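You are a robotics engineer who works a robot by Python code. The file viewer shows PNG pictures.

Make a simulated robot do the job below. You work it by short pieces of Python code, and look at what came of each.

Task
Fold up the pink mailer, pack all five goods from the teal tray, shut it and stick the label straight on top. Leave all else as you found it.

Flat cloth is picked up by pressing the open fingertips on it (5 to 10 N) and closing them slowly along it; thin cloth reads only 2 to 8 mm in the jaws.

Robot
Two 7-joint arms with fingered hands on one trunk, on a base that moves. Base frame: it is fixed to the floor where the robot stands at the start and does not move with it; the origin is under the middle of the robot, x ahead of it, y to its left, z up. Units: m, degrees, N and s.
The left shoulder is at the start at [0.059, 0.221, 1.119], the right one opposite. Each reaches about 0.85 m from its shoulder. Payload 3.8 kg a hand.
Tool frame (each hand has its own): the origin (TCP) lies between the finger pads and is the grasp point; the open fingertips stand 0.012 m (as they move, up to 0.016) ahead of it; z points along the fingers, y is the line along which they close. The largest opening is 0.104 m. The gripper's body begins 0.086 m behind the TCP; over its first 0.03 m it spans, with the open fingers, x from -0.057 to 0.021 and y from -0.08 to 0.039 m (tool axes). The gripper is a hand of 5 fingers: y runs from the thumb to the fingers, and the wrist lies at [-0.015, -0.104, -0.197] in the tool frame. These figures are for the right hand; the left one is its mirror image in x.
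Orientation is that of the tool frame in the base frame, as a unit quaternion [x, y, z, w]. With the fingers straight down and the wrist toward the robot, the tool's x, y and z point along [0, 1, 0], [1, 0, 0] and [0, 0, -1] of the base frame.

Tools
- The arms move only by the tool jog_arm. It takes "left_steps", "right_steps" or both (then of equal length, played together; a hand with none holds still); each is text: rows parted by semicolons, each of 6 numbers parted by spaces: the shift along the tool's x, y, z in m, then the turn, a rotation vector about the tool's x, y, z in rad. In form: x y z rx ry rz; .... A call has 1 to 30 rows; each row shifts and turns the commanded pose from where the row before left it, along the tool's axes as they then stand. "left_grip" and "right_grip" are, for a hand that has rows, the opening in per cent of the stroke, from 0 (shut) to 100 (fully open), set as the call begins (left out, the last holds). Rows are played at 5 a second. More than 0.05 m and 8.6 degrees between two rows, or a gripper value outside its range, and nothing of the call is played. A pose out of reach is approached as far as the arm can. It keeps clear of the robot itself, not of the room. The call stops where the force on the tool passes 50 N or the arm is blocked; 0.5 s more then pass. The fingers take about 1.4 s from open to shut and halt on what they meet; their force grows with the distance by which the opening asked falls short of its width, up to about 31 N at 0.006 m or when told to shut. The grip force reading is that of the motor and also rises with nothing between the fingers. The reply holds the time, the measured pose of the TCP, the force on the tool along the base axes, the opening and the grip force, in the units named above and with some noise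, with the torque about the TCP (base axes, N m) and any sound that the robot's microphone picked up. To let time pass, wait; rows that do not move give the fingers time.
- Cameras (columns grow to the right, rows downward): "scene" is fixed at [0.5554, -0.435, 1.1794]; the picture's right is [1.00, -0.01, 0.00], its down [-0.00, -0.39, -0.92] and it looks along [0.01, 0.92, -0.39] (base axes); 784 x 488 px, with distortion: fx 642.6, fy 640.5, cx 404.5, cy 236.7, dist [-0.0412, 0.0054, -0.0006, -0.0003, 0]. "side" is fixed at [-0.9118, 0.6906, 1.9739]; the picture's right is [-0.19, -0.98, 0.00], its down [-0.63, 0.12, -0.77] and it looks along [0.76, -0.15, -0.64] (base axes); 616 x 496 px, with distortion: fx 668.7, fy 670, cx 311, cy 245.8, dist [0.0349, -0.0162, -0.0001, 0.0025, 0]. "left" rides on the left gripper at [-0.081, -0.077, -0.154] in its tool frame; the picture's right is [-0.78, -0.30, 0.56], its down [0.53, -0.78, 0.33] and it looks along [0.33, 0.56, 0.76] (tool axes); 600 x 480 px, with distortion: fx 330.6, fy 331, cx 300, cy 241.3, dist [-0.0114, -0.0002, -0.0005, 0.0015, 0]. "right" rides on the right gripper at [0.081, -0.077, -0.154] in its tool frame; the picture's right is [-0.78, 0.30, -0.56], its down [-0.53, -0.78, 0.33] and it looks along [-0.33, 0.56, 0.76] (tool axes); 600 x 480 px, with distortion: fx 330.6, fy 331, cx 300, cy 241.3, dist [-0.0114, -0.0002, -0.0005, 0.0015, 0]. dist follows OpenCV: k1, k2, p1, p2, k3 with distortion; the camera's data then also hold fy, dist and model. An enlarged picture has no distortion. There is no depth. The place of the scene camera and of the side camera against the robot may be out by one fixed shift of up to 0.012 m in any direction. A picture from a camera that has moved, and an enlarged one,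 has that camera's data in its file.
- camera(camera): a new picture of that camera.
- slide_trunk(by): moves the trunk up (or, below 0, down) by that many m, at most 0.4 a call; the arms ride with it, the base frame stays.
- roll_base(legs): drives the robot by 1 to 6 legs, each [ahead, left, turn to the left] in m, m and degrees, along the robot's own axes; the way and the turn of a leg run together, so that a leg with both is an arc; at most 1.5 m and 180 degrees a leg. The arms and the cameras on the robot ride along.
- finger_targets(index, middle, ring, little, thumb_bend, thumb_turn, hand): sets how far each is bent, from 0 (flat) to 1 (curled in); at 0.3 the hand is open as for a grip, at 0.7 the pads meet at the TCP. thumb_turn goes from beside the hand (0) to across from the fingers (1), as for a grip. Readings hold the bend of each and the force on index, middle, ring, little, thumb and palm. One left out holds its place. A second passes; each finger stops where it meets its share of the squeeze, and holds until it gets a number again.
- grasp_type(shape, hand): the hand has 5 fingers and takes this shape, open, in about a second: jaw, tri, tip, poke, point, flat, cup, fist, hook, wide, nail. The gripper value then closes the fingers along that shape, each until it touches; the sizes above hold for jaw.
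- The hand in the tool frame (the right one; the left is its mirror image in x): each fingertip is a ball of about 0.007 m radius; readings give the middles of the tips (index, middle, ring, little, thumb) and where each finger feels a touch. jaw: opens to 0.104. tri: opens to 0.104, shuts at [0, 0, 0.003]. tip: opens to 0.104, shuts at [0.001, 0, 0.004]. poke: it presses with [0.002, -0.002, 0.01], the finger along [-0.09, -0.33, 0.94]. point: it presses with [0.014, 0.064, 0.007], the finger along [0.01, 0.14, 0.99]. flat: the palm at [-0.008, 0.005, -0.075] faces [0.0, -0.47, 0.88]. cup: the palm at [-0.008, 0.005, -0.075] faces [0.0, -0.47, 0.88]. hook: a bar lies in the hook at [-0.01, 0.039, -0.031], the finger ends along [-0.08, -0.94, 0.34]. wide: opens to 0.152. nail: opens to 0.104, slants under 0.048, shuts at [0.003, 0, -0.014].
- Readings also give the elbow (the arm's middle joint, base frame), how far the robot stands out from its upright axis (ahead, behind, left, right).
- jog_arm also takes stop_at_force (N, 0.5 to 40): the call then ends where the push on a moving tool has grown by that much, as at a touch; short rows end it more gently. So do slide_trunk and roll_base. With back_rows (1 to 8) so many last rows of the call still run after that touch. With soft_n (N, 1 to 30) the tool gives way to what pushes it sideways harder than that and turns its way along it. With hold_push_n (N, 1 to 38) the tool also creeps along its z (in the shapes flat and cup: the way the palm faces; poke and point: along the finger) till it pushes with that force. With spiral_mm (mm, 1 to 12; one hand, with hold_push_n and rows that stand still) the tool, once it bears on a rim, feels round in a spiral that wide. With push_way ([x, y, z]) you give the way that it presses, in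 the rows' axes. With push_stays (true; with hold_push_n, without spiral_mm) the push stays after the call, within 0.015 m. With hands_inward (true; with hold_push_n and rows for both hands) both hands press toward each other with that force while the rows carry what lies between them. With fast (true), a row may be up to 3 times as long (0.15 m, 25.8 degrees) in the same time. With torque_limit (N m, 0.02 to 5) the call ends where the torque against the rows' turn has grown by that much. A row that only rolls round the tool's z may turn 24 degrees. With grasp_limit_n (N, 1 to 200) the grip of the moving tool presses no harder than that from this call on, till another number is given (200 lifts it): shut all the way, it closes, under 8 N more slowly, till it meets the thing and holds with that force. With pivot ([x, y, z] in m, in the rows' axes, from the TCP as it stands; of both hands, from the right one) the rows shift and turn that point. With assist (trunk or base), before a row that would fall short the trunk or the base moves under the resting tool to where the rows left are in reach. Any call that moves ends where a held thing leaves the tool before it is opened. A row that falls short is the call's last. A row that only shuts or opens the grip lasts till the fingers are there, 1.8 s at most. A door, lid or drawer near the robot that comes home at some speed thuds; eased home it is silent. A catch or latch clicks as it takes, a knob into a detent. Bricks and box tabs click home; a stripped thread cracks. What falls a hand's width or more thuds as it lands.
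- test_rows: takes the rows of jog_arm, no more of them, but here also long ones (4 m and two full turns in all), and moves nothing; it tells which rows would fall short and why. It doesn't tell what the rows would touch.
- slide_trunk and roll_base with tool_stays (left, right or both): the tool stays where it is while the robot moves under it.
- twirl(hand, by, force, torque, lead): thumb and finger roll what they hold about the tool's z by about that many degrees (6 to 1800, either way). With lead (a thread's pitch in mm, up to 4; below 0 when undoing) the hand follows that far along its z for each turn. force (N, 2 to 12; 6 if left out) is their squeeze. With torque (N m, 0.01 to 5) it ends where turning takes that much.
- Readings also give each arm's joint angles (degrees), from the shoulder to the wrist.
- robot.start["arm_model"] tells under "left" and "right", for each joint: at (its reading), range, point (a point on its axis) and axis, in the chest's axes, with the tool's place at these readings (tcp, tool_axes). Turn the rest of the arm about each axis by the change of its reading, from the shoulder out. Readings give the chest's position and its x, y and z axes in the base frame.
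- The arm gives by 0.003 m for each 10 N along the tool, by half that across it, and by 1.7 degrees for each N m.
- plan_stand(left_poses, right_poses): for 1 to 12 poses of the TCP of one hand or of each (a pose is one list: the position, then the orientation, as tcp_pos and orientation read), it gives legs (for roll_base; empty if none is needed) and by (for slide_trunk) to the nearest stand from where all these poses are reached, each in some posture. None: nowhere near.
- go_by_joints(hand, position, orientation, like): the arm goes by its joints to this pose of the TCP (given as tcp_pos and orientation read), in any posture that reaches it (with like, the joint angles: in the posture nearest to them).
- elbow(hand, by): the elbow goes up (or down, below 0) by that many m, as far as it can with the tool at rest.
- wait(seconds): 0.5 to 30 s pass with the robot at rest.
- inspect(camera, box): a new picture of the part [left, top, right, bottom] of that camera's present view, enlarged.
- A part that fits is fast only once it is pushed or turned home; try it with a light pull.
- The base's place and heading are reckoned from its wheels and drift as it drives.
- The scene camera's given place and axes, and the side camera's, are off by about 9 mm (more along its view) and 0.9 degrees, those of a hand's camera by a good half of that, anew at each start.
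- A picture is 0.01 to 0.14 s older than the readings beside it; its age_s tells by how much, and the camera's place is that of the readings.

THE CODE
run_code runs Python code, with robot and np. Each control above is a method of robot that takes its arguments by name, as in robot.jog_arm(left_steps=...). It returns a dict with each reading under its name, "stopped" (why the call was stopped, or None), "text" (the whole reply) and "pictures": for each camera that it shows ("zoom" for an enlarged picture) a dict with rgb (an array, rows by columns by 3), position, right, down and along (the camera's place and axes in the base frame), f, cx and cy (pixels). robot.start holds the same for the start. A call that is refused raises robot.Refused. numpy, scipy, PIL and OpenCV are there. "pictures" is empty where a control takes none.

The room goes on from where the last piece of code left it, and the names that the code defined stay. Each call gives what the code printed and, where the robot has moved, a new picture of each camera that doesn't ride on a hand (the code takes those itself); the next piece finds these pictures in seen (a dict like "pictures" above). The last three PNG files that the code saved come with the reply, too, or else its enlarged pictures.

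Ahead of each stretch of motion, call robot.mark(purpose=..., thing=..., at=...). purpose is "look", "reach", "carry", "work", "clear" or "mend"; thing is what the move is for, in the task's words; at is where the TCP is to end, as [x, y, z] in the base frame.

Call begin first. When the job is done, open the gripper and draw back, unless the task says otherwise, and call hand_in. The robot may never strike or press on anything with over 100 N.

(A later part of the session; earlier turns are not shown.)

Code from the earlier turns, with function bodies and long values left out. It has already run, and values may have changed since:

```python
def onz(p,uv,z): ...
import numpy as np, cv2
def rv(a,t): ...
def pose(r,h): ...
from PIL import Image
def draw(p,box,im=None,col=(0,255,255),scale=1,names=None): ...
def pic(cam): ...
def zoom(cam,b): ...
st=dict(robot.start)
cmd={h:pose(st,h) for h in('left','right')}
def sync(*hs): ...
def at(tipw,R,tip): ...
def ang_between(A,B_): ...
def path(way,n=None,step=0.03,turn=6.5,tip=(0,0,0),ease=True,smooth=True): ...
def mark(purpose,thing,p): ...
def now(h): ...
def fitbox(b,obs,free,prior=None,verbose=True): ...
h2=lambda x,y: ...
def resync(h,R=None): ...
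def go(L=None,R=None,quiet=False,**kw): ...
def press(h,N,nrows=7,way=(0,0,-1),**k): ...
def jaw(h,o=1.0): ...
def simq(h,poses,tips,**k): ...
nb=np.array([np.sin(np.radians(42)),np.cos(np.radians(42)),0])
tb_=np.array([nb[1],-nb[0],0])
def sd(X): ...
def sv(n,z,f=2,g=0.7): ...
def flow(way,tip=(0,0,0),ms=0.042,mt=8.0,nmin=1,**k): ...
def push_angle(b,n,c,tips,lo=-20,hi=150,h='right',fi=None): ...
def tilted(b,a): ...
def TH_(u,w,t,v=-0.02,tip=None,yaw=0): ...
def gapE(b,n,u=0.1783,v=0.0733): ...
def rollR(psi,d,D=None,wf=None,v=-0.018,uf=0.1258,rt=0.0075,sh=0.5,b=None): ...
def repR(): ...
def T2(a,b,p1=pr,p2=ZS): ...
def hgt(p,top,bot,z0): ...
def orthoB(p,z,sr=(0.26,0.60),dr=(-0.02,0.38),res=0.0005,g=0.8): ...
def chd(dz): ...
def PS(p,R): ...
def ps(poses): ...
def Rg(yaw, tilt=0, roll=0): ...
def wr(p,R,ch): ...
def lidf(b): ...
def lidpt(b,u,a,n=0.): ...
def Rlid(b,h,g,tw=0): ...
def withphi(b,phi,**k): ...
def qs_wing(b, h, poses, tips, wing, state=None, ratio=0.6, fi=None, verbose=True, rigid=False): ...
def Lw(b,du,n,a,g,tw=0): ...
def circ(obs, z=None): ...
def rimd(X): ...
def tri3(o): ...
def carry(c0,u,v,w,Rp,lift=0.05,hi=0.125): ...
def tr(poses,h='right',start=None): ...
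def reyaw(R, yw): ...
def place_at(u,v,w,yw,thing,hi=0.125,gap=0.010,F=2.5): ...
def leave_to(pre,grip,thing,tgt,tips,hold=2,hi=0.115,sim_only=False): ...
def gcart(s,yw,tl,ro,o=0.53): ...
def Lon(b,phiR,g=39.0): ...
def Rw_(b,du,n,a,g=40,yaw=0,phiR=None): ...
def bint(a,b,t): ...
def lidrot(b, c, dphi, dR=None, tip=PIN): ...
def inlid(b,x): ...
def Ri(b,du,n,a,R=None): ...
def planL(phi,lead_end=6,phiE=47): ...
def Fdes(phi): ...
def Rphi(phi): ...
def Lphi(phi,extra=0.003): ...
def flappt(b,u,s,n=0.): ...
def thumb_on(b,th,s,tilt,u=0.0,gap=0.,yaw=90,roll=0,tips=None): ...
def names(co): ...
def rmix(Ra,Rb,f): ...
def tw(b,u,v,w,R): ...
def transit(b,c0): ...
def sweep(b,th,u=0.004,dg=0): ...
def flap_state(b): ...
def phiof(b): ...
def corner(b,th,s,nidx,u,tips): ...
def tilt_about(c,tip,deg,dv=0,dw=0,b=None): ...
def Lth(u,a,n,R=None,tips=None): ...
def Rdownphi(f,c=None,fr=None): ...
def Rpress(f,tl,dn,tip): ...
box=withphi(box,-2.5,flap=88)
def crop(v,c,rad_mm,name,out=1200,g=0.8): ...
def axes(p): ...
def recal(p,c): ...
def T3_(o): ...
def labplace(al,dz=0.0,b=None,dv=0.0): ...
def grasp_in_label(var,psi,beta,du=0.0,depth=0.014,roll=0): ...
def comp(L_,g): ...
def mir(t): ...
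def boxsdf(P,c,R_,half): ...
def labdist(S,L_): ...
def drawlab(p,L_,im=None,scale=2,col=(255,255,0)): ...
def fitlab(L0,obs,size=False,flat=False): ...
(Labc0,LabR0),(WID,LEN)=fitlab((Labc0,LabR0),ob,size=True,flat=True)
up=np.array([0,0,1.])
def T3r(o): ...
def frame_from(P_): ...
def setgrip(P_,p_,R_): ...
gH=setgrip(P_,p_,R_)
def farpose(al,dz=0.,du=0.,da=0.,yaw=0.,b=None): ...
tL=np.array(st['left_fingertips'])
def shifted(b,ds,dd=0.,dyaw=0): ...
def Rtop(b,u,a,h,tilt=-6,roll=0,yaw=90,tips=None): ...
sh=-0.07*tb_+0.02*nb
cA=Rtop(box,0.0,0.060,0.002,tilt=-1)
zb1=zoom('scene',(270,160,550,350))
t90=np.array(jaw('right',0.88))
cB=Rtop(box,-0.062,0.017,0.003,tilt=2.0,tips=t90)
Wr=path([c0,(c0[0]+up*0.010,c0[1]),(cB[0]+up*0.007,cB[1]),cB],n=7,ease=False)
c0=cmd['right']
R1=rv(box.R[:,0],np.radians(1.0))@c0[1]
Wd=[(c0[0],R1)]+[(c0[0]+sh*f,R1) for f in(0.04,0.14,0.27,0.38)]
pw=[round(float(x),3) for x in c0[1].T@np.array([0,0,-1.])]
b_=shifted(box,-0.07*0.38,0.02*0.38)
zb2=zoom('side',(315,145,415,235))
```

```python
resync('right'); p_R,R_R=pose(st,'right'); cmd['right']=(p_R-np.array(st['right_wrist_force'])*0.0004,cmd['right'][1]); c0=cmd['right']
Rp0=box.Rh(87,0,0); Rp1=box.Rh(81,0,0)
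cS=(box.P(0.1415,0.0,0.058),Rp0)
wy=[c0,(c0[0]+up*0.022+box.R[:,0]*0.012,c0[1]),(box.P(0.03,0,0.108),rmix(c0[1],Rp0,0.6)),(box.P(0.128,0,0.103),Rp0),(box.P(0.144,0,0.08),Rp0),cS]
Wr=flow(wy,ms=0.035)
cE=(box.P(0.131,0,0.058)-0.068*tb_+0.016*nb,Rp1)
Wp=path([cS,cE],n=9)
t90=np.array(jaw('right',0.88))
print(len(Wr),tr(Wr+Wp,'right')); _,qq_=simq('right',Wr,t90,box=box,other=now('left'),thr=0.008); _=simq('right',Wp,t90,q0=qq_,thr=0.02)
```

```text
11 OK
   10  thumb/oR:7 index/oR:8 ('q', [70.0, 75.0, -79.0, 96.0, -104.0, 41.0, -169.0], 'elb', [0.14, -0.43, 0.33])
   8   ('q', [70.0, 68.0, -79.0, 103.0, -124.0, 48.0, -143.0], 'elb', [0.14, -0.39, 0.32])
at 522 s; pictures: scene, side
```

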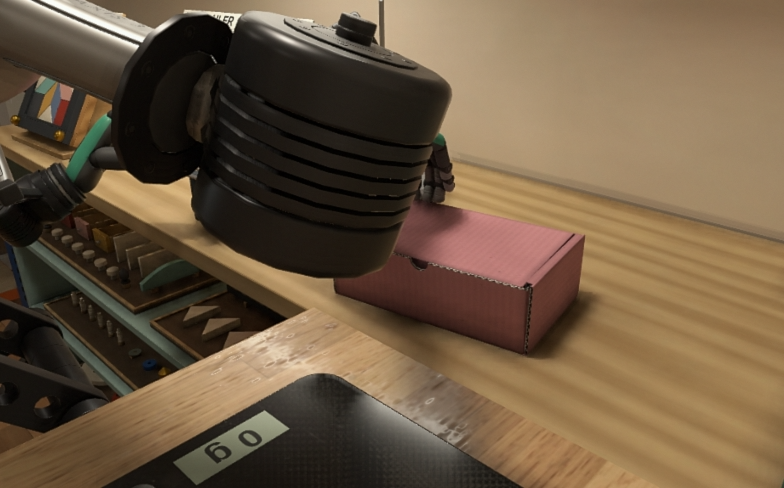

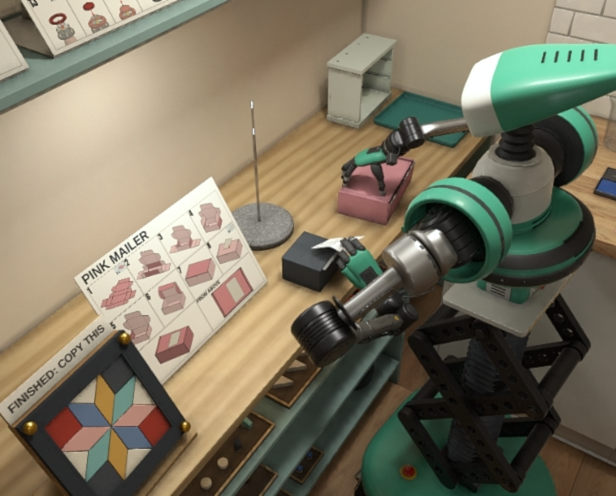

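```python
mark('mend','pink mailer',cS[0])
r=go(R=Wr)
mark('carry','pink mailer',cE[0])
sync('right'); Wp=path([cmd['right'],cE],n=9)
r=go(R=Wp); print(st['right_finger forces'])
b_=box.copy(); b_.c=box.c-0.068*tb_+0.016*nb
zb1=zoom('scene',(260,150,560,350)); zb2=zoom('side',(310,150,410,240))
sv('a.png',zb1); sv('b.png',zb2); prB=pic('right'); sv('c.png',prB)
```

```text
t 524.9 stopped: None
  left {'tcp_pos': [0.2775, 0.3785, 0.9549], 'wrist_force': [0.3, -0.6, -0.7], 'torque': [0.02, 0.0, 0.01], 'width': 0.0, 'finger forces': [5.0, 4.9, 0.0, 0.0, 11.5, 0.1]}
  right {'tcp_pos': [0.7426, 0.129, 0.882], 'wrist_force': [-0.5, 0.3, -0.6], 'torque': [-0.01, -0.02, 0.0], 'width': 0.0924, 'finger forces': [0.1, 0.0, 0.1, 0.1, 0.1, 0.0]}
  + left_touch [[-0.0064, 0.0001, 0.0013], [0.0069, -0.0003, 0.005], None, None, [-0.0008, -0.0004, 0.003]]
  + right joints allow a turn about the tool's z of [180.0, 0.0]
  err right [-2.1 -0.9 -0.3] 0.4 elbow [0.5074, -0.227, 1.1421] [56.5, 74.5, -63.1, 96.5, -106.5, 43.9, -170.6]
t 527.2 stopped: None
  left {'tcp_pos': [0.2774, 0.3783, 0.9549], 'wrist_force': [0.0, -0.1, -0.9], 'torque': [0.02, 0.01, -0.03], 'width': 0.0, 'finger forces': [5.1, 4.7, 0.1, 0.0, 11.4, 0.0]}
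  right {'tcp_pos': [0.6963, 0.1959, 0.8801], 'wrist_force': [-0.3, 0.4, 0.9], 'torque': [0.01, -0.01, 0.0], 'width': 0.0892, 'finger forces': [0.1, 0.1, 0.0, 0.0, 0.4, 0.0]}
  + left_touch [[-0.0056, -0.0007, 0.001], [0.0072, 0.0003, 0.0058], None, None, [-0.0003, 0.0003, 0.0034]]
  + right_touch [None, None, None, None, [0.0103, -0.0525, -0.0159]]
  + right joints allow a turn about the tool's z of [180.0, -10.0]
  err right [ 0.1  2.8 -2.2] 0.3 elbow [0.5183, -0.1958, 1.1148] [57.2, 66.5, -63.7, 103.3, -125.6, 52.2, -146.0]
[0.1, 0.1, 0.0, 0.0, 0.4, 0.0]
at 527 s; pictures: scene, side, a.png, b.png, c.png
```

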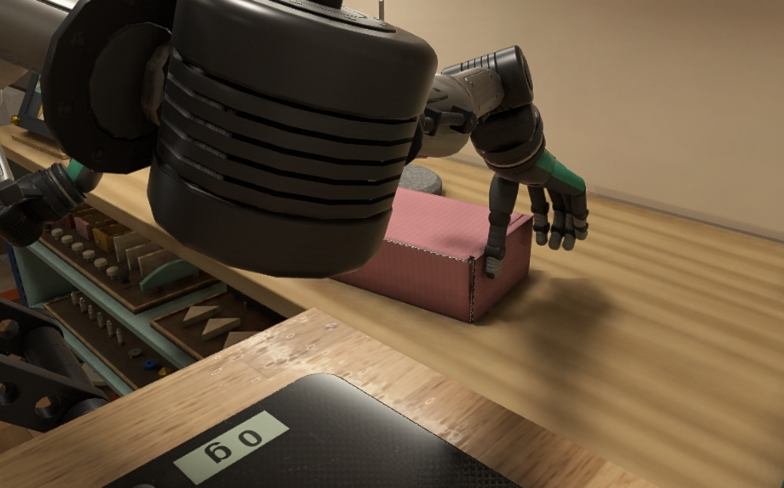

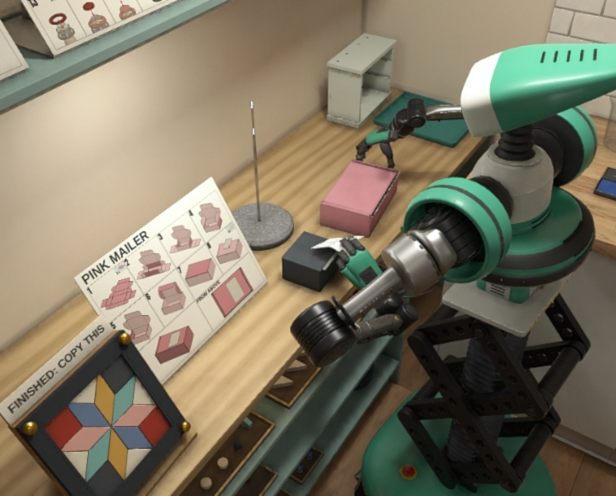

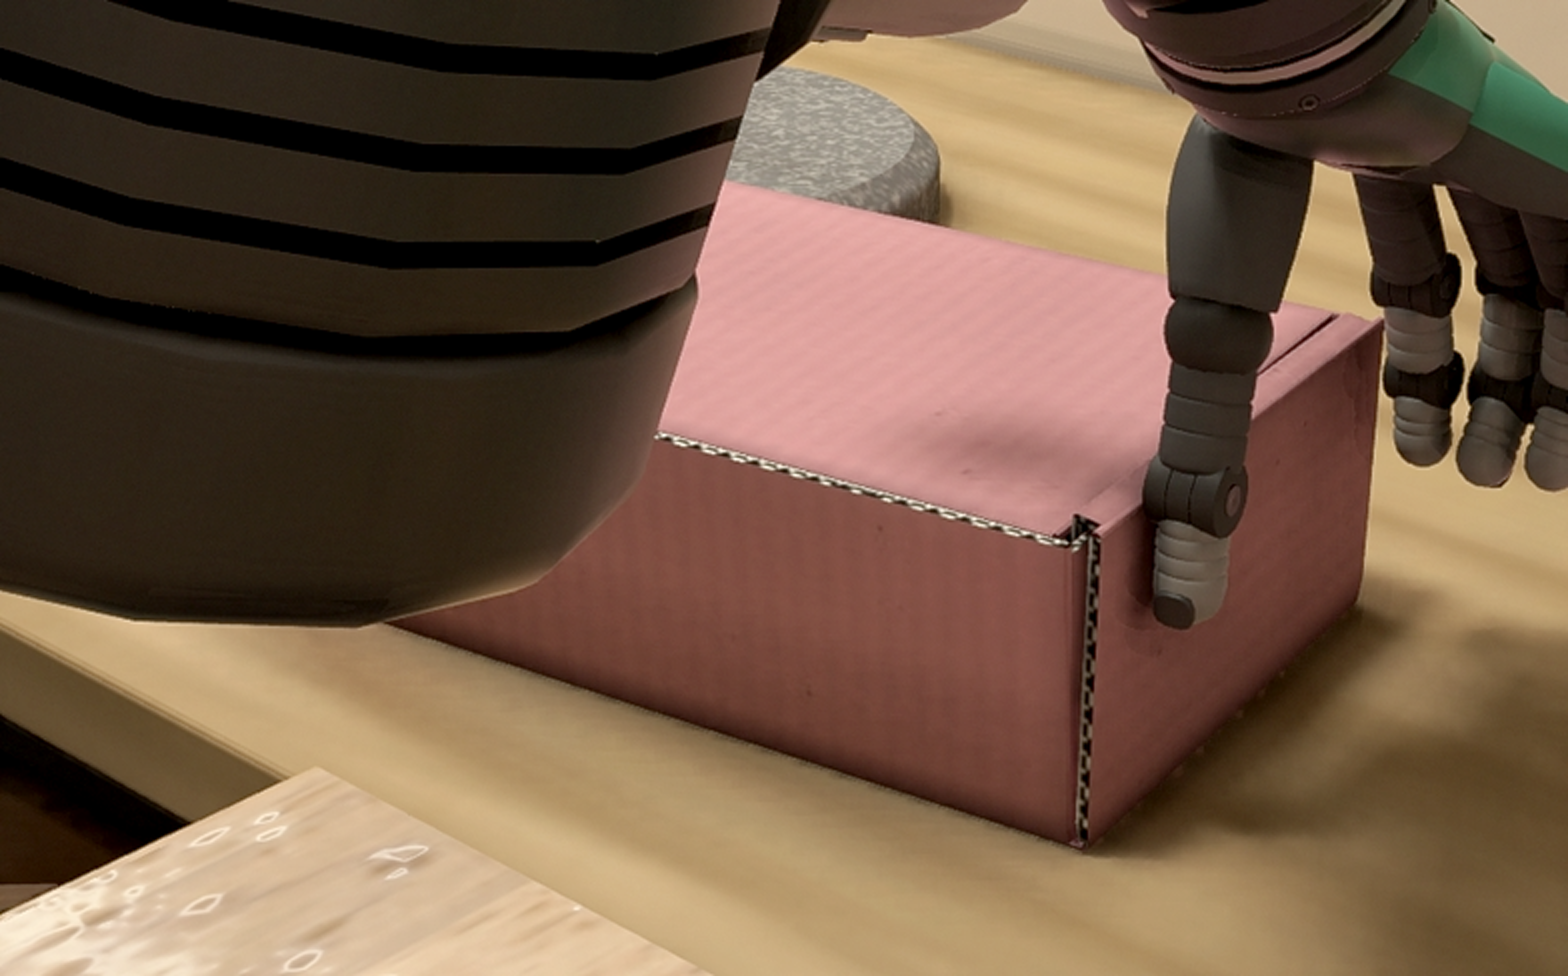

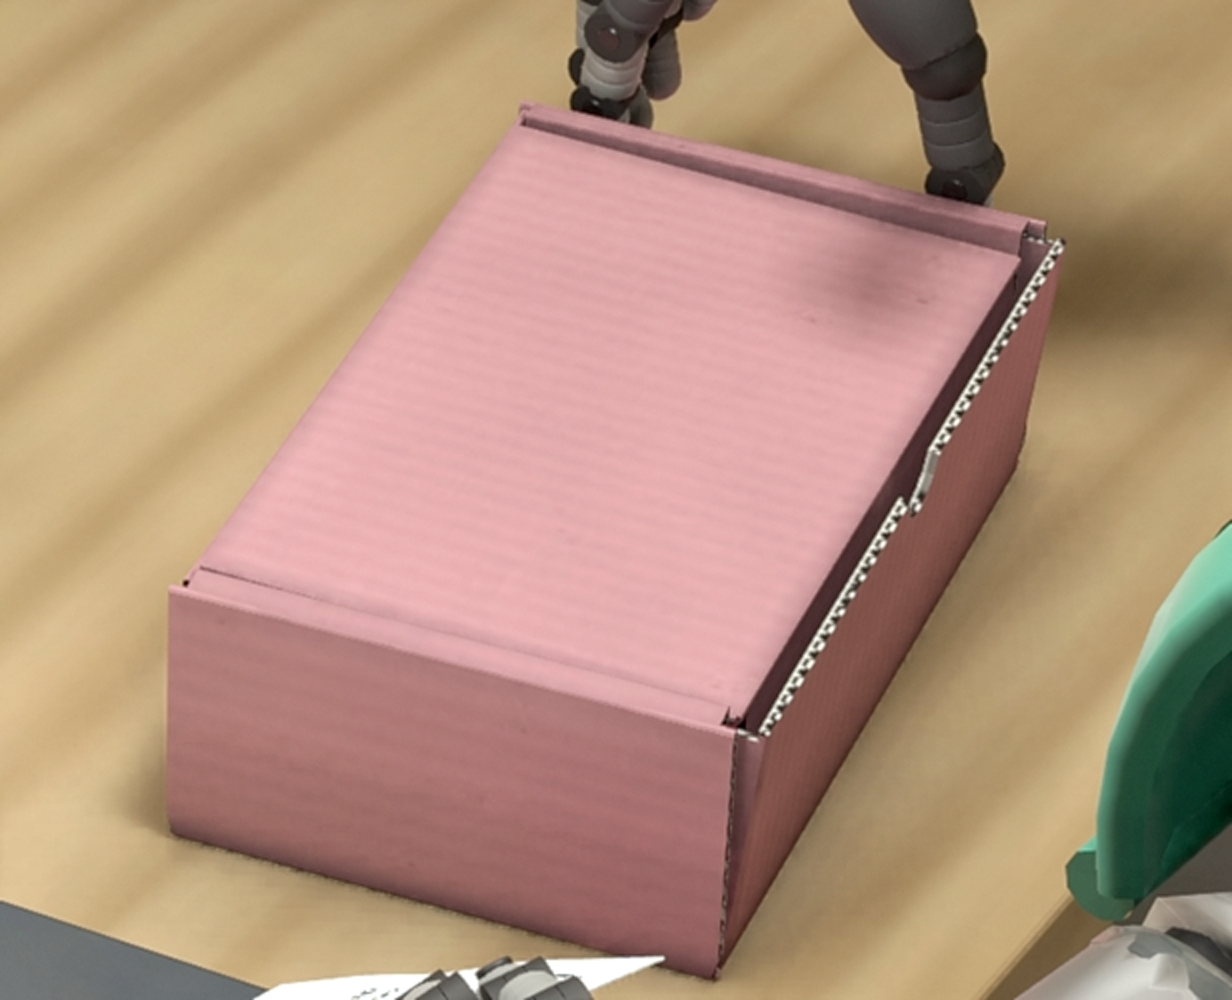

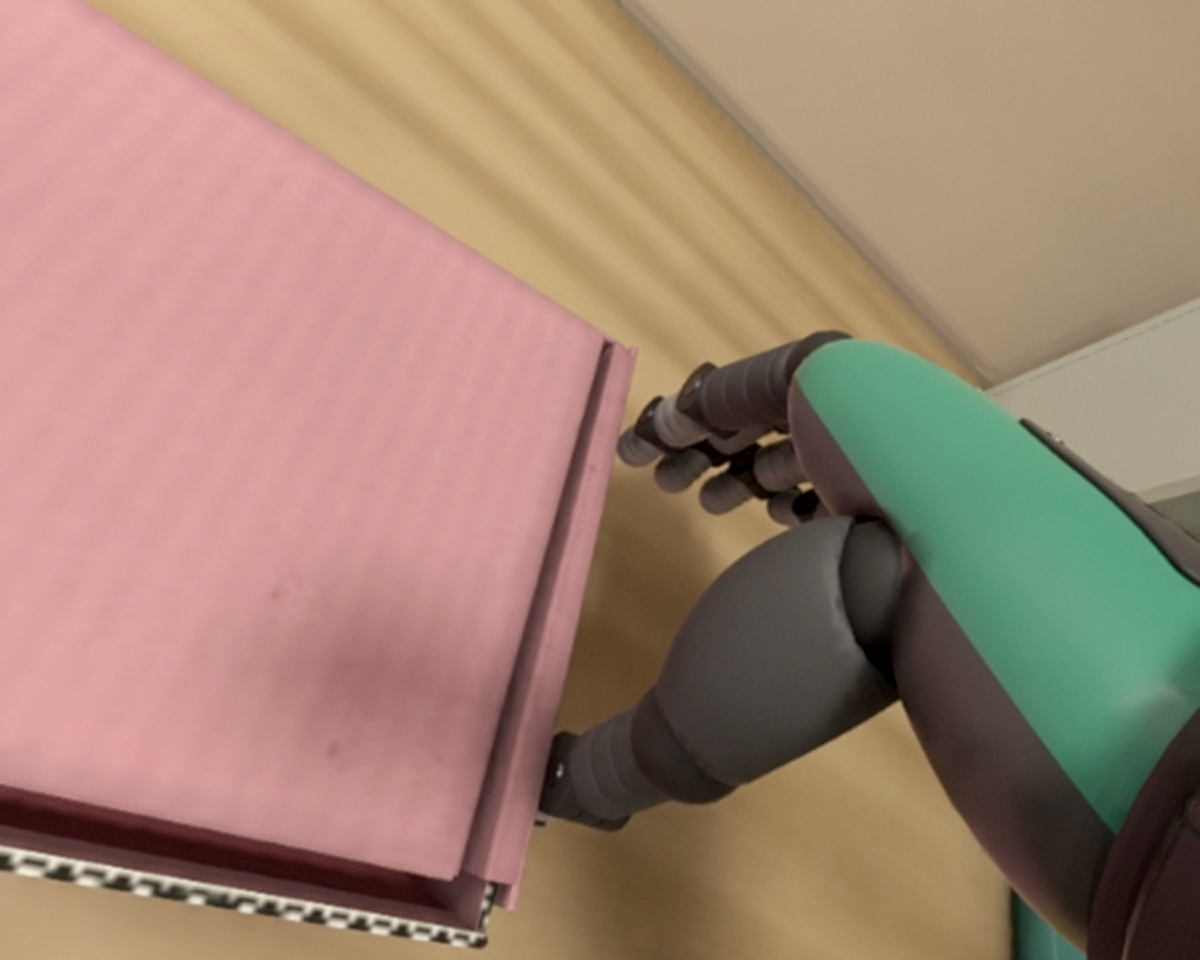

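```python
obs=[(zb2,h2(170,832),'floor',(-117,71),-3),(zb2,h2(717,978),'floor',(-117,-71),-3),(zb2,h2(765,735),'F',(-113,-142),-1.5),(zb2,h2(1062,243),'F',(113,-142),-1.5),(zb2,h2(1019,258),'lid',(105,279),-3),(zb2,h2(170,587),'B',(-117,142),-3),(zb2,h2(525,104),'B',(117,142),-3),
(zb1,h2(1085,850),'floor',(117,-71),-3),(zb1,h2(1078,545),'F',(113,-142),-1.5),(zb1,h2(1383,320),'B',(117,142),-3),
(prB,h2(456,879),'lid',(105,279),-3),(prB,h2(483,941),'F',(113,-142),-1.5),(prB,h2(636,350),'B',(117,142),-3)]
box=fitbox(b_,obs,['x','y','yaw','lid']); print(phiof(box),sd(box.c))
# edge directions straight from the side picture, at the rim's height
zr_=box.c[2]+0.075
E=[np.array(onz(zb2,h2(*xy),zr_)).ravel() for xy in[(170,587),(525,104),(765,735),(1062,243),(737,730),(1046,222)]]
for a_,b2,n_ in[(0,1,'back'),(2,3,'front')]: d_=E[b2]-E[a_]; print(n_,np.degrees(np.arctan2(d_[1],d_[0])).round(2))
for a_,b2,n_ in[(4,0,'left'),(5,1,'right')]: d_=E[b2]-E[a_]; print(n_,(np.degrees(np.arctan2(d_[1],d_[0]))-90).round(2))
sync('left','right'); R_=cmd['left'][1]
for al in(33,38):
    cQ=comp(farpose(al),gH); w_=cQ[0]+cQ[1]@np.array([0.015,-0.104,-0.197]); print('al',al,box.inv(cQ[0]).round(3),'wrist',sd(w_).round(3),w_[2].round(3))
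    W2=flow([cmd['left'],(cmd['left'][0]+up*0.035+tb_*0.03,rmix(R_,cQ[1],0.3)),(cQ[0]+[0,0,0.03]-tb_*0.08,cQ[1]),(cQ[0]+[0,0,0.02],cQ[1])],ms=0.035); _,q2=simq('left',W2,tL,box=box,thr=0.03); simq('left',[cQ,(cQ[0]-up*0.012,cQ[1])],tL,q0=q2,box=box,thr=0.035)
    print('   ',len(W2),tr(W2+[cQ],'left'))
```

```text
fit [0.5809 0.269  0.8243] -34.28 [0. 0. 0.] {'B': 90.0, 'lid': 93.3, 'wL': 104.6, 'eBL': 90.0, 'F': 84.5, 'eFL': 90.0, 'eFR': 89.0, 'wR': 90.2, 'oL': 90.0, 'sL': 78.0, 'iL': 102.0, 'eBR': 89.0, 'oR': 90.0, 'flap': 88.0, 'sR': 80.0, 'iR': 100.0} res mm [-0.3  1.2 -0.7  1.   0.3 -1.  -0.8 -1.1 -2.8  0.5 -0.9  0.  -3.3 -0.5 -0.1  1.1 -2.9  0.2 -1.  -0.2  1.4  0.8  2.7  4.2  1.4 -0.1]
-3.272971885740688 [[-0.1247  0.1575]]
back -34.88
front -34.54
left -34.02
right -33.92
al 33 [[-0.012 -0.03   0.129]] wrist [[-0.167 -0.078]] 0.869
   11  palm/F:29 
   12  palm/F:30 
   13   ('q', [46.0, -5.0, -95.0, 74.0, -74.0, -100.0, 139.0], 'elb', [-0.39, -0.18, 0.15])
   0  palm/F:16 thumb/F:24 little/F:25 palm/sL:26 palm/iL:27 little/lid:28 palm/lid:28 palm/flap:28 palm/eFL:29 thumb/lid:30 palm/oL:31 little/flap:32 thumb/flap:32 ring/F:33 
   1  palm/F:7 thumb/F:12 little/F:13 little/lid:16 palm/sL:18 thumb/lid:18 palm/iL:18 palm/lid:19 palm/flap:19 little/flap:20 palm/eFL:20 thumb/flap:21 ring/F:21 palm/oL:23 ring/lid:24 little/sL:25 little/iL:25 ring/flap:28 palm/wL:28 wrist/bench:30 little/oL:31 little/eFL:31 little/wL:35 ('q', [44.0, -7.0, -96.0, 67.0, -74.0, -100.0, 144.0], 'elb', [-0.38, -0.19, 0.14])
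    14 OK
al 38 [[-0.012 -0.026  0.136]] wrist [[-0.166 -0.08 ]] 0.894
   13   ('q', [47.0, -4.0, -93.0, 79.0, -69.0, -99.0, 136.0], 'elb', [-0.39, -0.17, 0.15])
   0  palm/F:26 palm/sL:34 
   1  palm/F:16 thumb/F:24 little/F:25 palm/sL:25 little/lid:26 palm/iL:26 palm/lid:27 palm/flap:28 palm/eFL:29 thumb/lid:29 palm/oL:30 little/flap:31 thumb/flap:32 ring/F:33 little/sL:34 ring/lid:34 ('q', [45.0, -6.0, -95.0, 73.0, -70.0, -99.0, 141.0], 'elb', [-0.39, -0.18, 0.15])
    14 OK
at 527 s; pictures: scene, side
```

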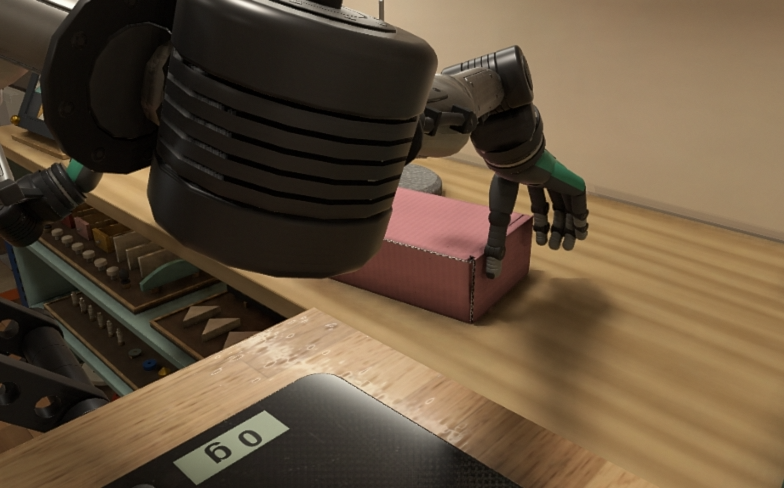

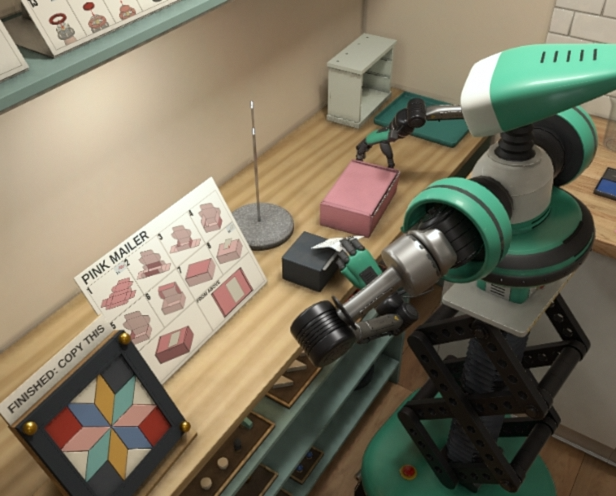

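```python
t90=np.array(jaw('right',0.88))
Rwait=at(box.P(0.012,0.070,0.150),box.Rh(88,-2,0),t90[4])
c0=cmd['right']
WR=flow([c0,(c0[0]+box.R[:,0]*0.010+up*0.02,c0[1]),(box.P(0.11,0.03,0.125),rmix(c0[1],Rwait[1],0.4)),Rwait],ms=0.03)
AL=40; cQ=comp(farpose(AL),gH); c0=cmd['left']
cM=(c0[0]+up*0.052+tb_*0.05+nb*0.025,rmix(c0[1],cQ[1],0.7))
WL=flow([c0,(c0[0]+up*0.028+tb_*0.008,rmix(c0[1],cQ[1],0.2)),cM],ms=0.02)
def labof(c): # far-edge frame from hand pose
    Rl=c[1]@gH[1].T; return c[0]-Rl@gH[0],Rl
for c in WL: m,Rl=labof(c); print([(sd(m+Rl[:,0]*k*WID/2)[0].round(3).tolist(),round(float((m+Rl[:,0]*k*WID/2)[2]),3)) for k in(-1,1)])
o,_=simq('left',WL,tL,box=box,thr=0.02); _=simq('right',WR,t90,box=box,other=o,thr=0.01); print(tr(WL,'left'),tr(WR,'right'),len(WL),len(WR))
mark('carry','label',cQ[0])
r=go(L=WL,R=WR)
zsc=zoom('scene',(160,70,360,205)); sv('b.png',zsc)
zl_=zoom('left',(200,200,450,420)); sv('a.png',zl_,2,0.55)
zsd=zoom('side',(305,185,385,265)); sv('c.png',zsd)
```

```text
[([-0.446, 0.125], 0.921), ([-0.37, 0.118], 0.909)]
[([-0.442, 0.125], 0.934), ([-0.366, 0.12], 0.924)]
[([-0.432, 0.128], 0.943), ([-0.356, 0.127], 0.936)]
[([-0.419, 0.135], 0.948), ([-0.343, 0.137], 0.943)]
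[([-0.407, 0.143], 0.949), ([-0.33, 0.147], 0.945)]
   4   ('q', [48.0, 46.0, -107.0, 133.0, -80.0, -104.0, 134.0], 'elb', [-0.64, -0.15, 0.2])
   0  thumb/oR:9 
   8   ('q', [75.0, 37.0, -64.0, 85.0, -124.0, 71.0, -150.0], 'elb', [0.15, -0.28, 0.3])
OK OK 5 9
t 529.6 stopped: None
  left {'tcp_pos': [0.3323, 0.3628, 1.0081], 'wrist_force': [0.8, 0.3, 0.0], 'torque': [0.05, 0.02, 0.01], 'width': 0.0, 'finger forces': [5.1, 4.5, 0.0, 0.0, 11.4, 0.1]}
  right {'tcp_pos': [0.6623, 0.3633, 0.9763], 'wrist_force': [0.3, 0.4, 0.4], 'torque': [0.02, 0.0, 0.0], 'width': 0.0934, 'finger forces': [0.1, 0.0, 0.1, 0.0, 0.0, 0.0]}
  + left_touch [[-0.0062, 0.0004, 0.0005], [0.0072, 0.0001, 0.0063], None, None, [-0.0003, -0.0001, 0.0032]]
  + left joints allow a turn about the tool's z of [100.0, -70.0]
  + right joints allow a turn about the tool's z of [110.0, -10.0]
  err left [ 1.  -0.6  1.2] 0.4 elbow [-0.0423, 0.4981, 1.0181] [43.0, 46.9, -101.8, 132.9, -81.5, -100.5, 133.5]
  err right [ 0.2 -0.2  0.1] 0.2 elbow [0.5483, -0.0415, 1.1245] [76.3, 37.4, -65.7, 85.2, -123.6, 70.1, -149.8]
at 530 s; pictures: scene, side, b.png, a.png, c.png
```

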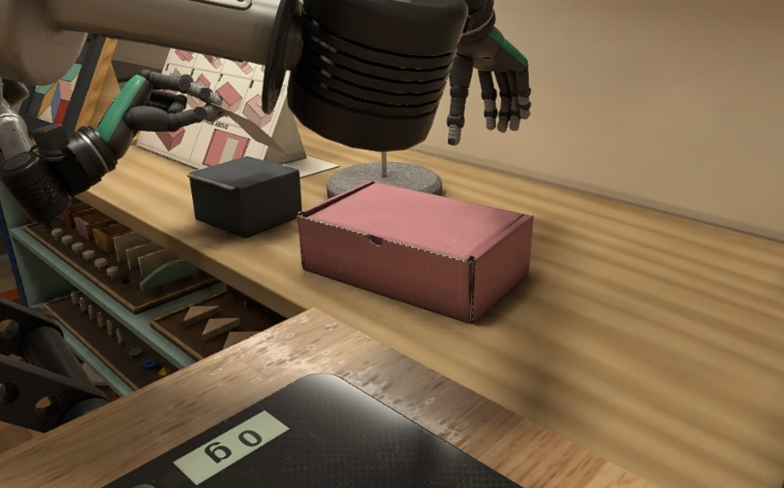

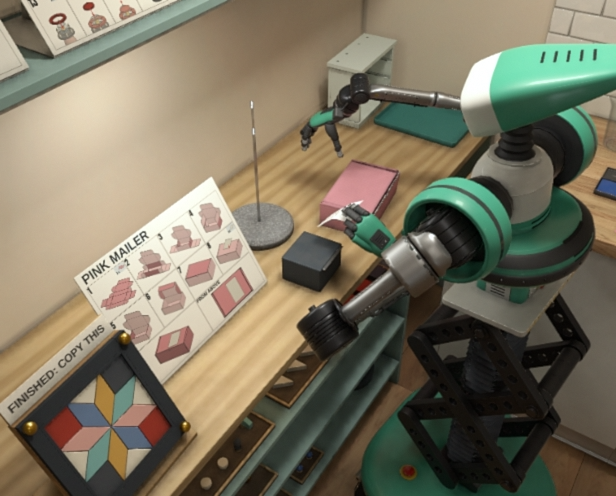

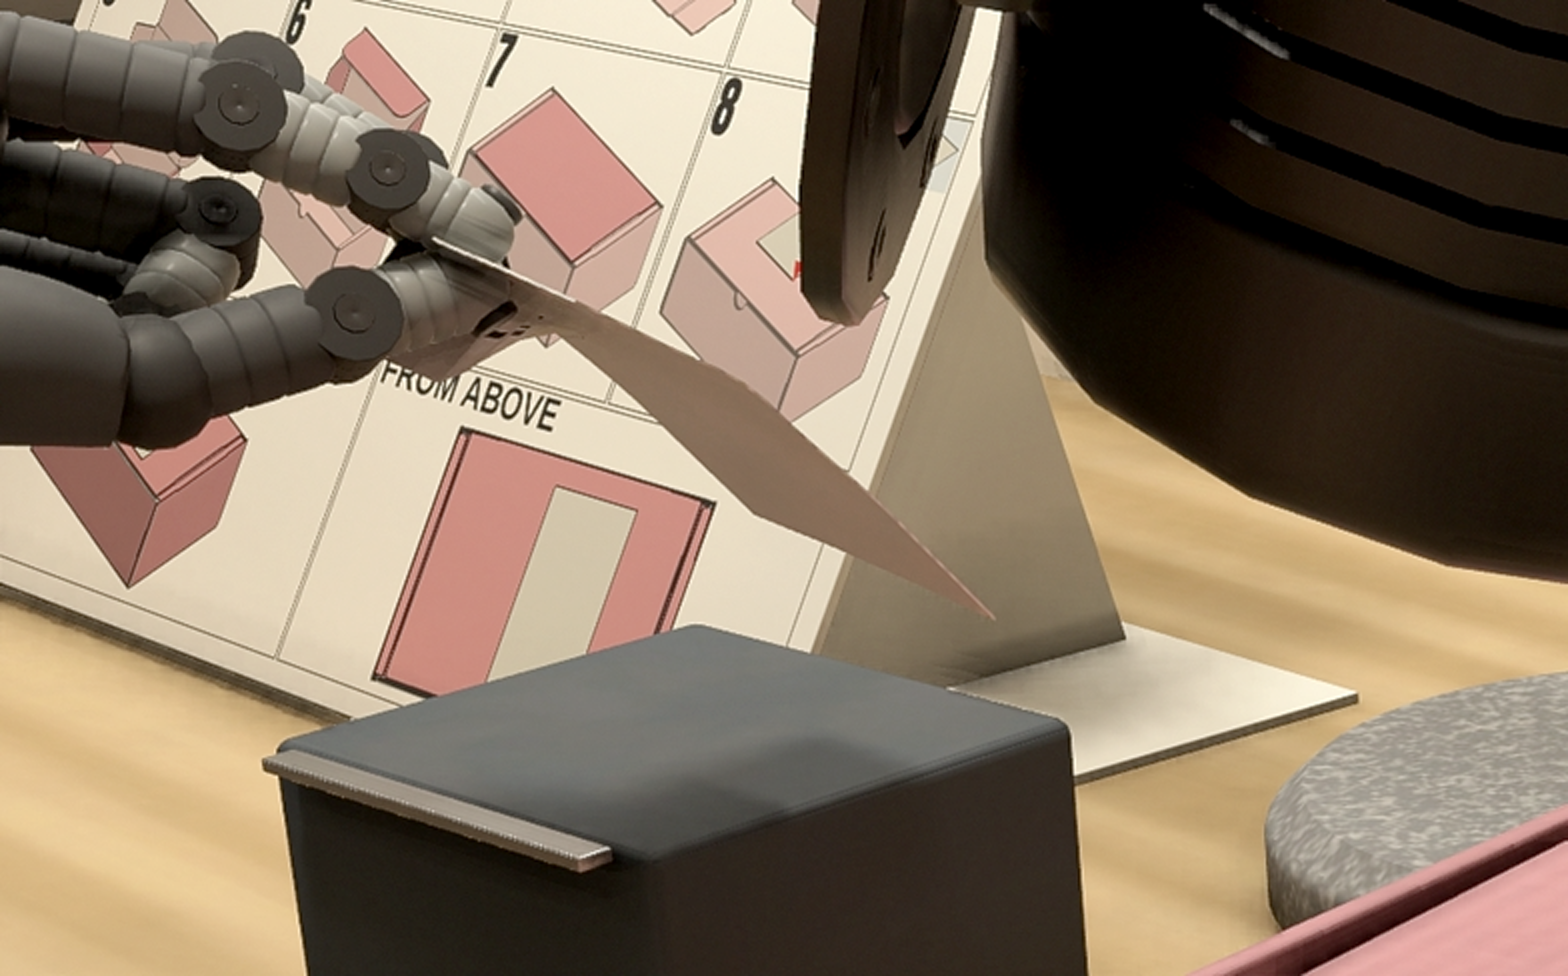

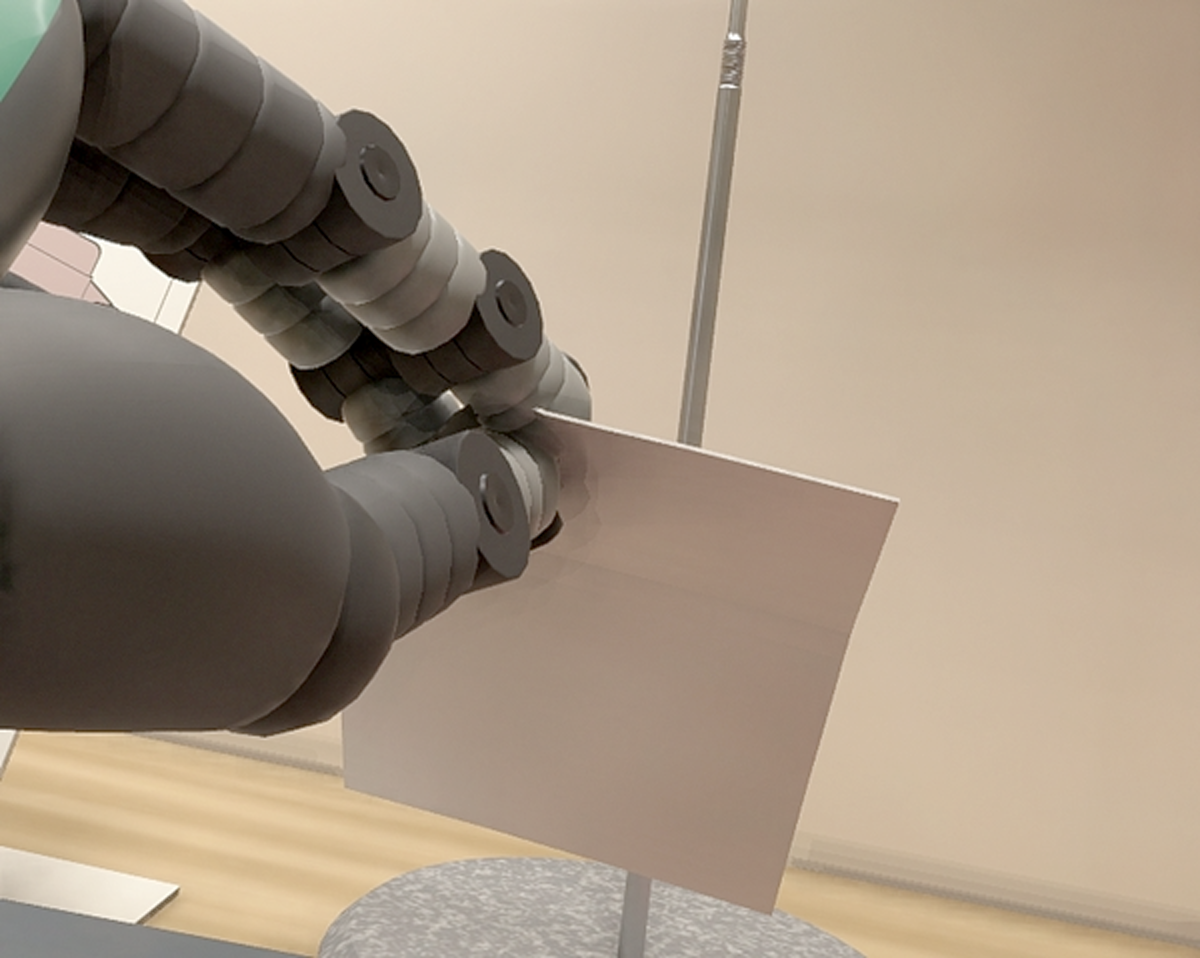

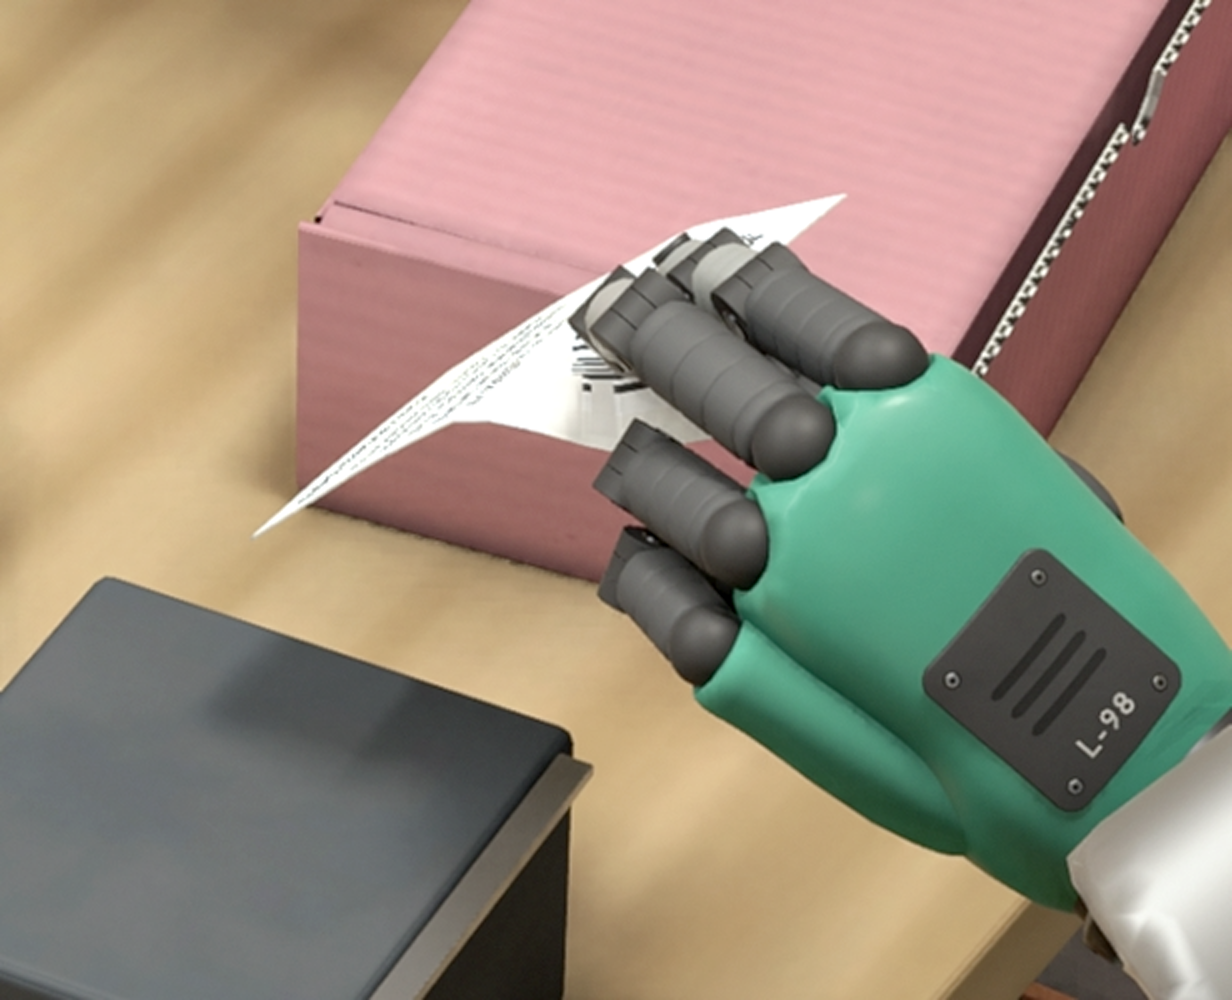

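```python
p_,R_=pose(st,'left'); P_={}
for k,o in dict(BR=[(zsc,h2(995,618)),(zl_,h2(773,913))],BL=[(zsc,h2(752,512)),(zl_,h2(345,787)),(zsd,h2(253,538))],FR=[(zl_,h2(899,500)),(zsd,h2(846,195))]).items():
    X,e_=T3r(o); P_[k]=X; print(k,box.inv(X).round(4),'tool',((X-p_)@R_).round(4),e_)
print(np.linalg.norm(P_['BR']-P_['BL']),np.linalg.norm(P_['BR']-P_['FR']))
gH=setgrip(P_,p_,R_); print(gH[0].round(4)); print((box.R.T@frame_from(P_)).round(3))
sync('left')
for al in(40,44):
    cQ=comp(farpose(al),gH); print(al,box.inv(cQ[0]).round(3),ang_between(cQ[1],R_)); simq('left',[cQ,(cQ[0]-up*0.012,cQ[1])],tL,box=box,thr=0.035)
```

```text
BR [[-0.2024  0.0058  0.1133]] tool [ 0.0288 -0.0496  0.0973] [1.0, 1.1]
BL [[-0.277   0.0176  0.1197]] tool [ 0.0825 -0.0082  0.0633] [1.6, 1.1, 0.8]
FR [[-0.2107 -0.0794  0.186 ]] tool [-0.0415 -0.0255  0.0132] [0.4, 0.4]
0.07580036236845093 0.11226046894419926
corner angle 89.4
[-0.0124 -0.1011  0.0012]
corner angle 89.4
[[ 0.984  0.065  0.165]
 [-0.156  0.76   0.631]
 [-0.085 -0.646  0.758]]
40 [[-0.012 -0.022  0.138]] 10.741909783597665
   0  palm/F:21 palm/lid:32 palm/flap:33 little/F:33 thumb/F:33 palm/sL:34 palm/iL:34 
   1  palm/F:11 little/F:21 thumb/F:21 palm/lid:23 little/lid:23 palm/flap:24 palm/sL:25 palm/iL:25 thumb/lid:27 little/flap:28 palm/eFL:29 ring/F:30 thumb/flap:30 palm/oL:31 little/sL:32 ring/lid:32 little/iL:33 palm/wL:35 ('q', [42.0, -10.0, -92.0, 64.0, -76.0, -101.0, 144.0], 'elb', [-0.37, -0.2, 0.14])
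44 [[-0.012 -0.018  0.143]] 10.231611317446514
   0  palm/F:28 
   1  palm/F:19 palm/lid:30 little/F:31 palm/flap:31 thumb/F:31 little/lid:31 palm/sL:31 palm/iL:31 ('q', [42.0, -9.0, -90.0, 69.0, -72.0, -100.0, 141.0], 'elb', [-0.37, -0.2, 0.14])
at 530 s; pictures: none, as the robot has not moved
```

```python
AL=42; cH=comp(farpose(AL,dz=0.012),gH); c0=cmd['left']
WL=flow([c0,((c0[0]+cH[0])/2+up*0.008+box.R[:,1]*0.012,rmix(c0[1],cH[1],0.6)),(cH[0]+up*0.010-box.R[:,0]*0.03,cH[1]),cH],ms=0.035)
for c in WL: m,Rl=labof(c); print([(box.inv(m+Rl[:,0]*k*WID/2)[0]*1000).round(0).tolist() for k in(-1,1)])
o,_=simq('left',WL,tL,box=box,other=now('right'),thr=0.03); print(tr(WL,'left'))
r=go(L=WL)
zsc=zoom('scene',(300,100,520,250)); sv('b.png',zsc)
zl_=zoom('left',(200,220,450,440)); sv('a.png',zl_,2,0.55)
prB=pic('right'); sv('c.png',prB); zsd=zoom('side',(325,150,405,230))
```

```text
[[-260.0, 24.0, 119.0], [-184.0, 13.0, 113.0]]
[[-240.0, 30.0, 119.0], [-164.0, 21.0, 113.0]]
[[-216.0, 37.0, 117.0], [-140.0, 29.0, 113.0]]
[[-189.0, 43.0, 115.0], [-113.0, 37.0, 111.0]]
[[-159.0, 49.0, 112.0], [-83.0, 45.0, 110.0]]
[[-129.0, 54.0, 109.0], [-53.0, 51.0, 107.0]]
[[-101.0, 56.0, 105.0], [-24.0, 54.0, 104.0]]
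[[-76.0, 57.0, 100.0], [0.0, 57.0, 100.0]]
[[-56.0, 58.0, 95.0], [20.0, 58.0, 95.0]]
[[-38.0, 57.0, 89.0], [38.0, 57.0, 89.0]]
   9   ('q', [44.0, -9.0, -90.0, 72.0, -73.0, -101.0, 138.0], 'elb', [-0.37, -0.19, 0.15])
OK
t 532.2 stopped: None
  left {'tcp_pos': [0.5566, 0.2605, 0.9781], 'wrist_force': [-0.4, 0.9, 0.2], 'torque': [0.01, 0.03, 0.0], 'width': 0.0, 'finger forces': [5.1, 4.3, 0.1, 0.1, 10.8, 0.0]}
  right {'tcp_pos': [0.6622, 0.3635, 0.9764], 'wrist_force': [-0.5, -1.2, -0.4], 'torque': [0.03, -0.03, 0.0], 'width': 0.0933, 'finger forces': [0.1, 0.0, 0.1, 0.0, 0.1, 0.0]}
  + left_touch [[-0.0058, 0.0002, 0.0015], [0.0068, -0.0004, 0.0054], None, None, [0.0001, -0.0008, 0.0032]]
  + left joints allow a turn about the tool's z of [290.0, -20.0]
  err left [-2.4  1.6  1. ] 0.4 elbow [0.1565, 0.3182, 0.9625] [41.2, -8.4, -87.5, 71.7, -77.3, -98.7, 137.6]
at 532 s; pictures: scene, side, b.png, a.png, c.png
```

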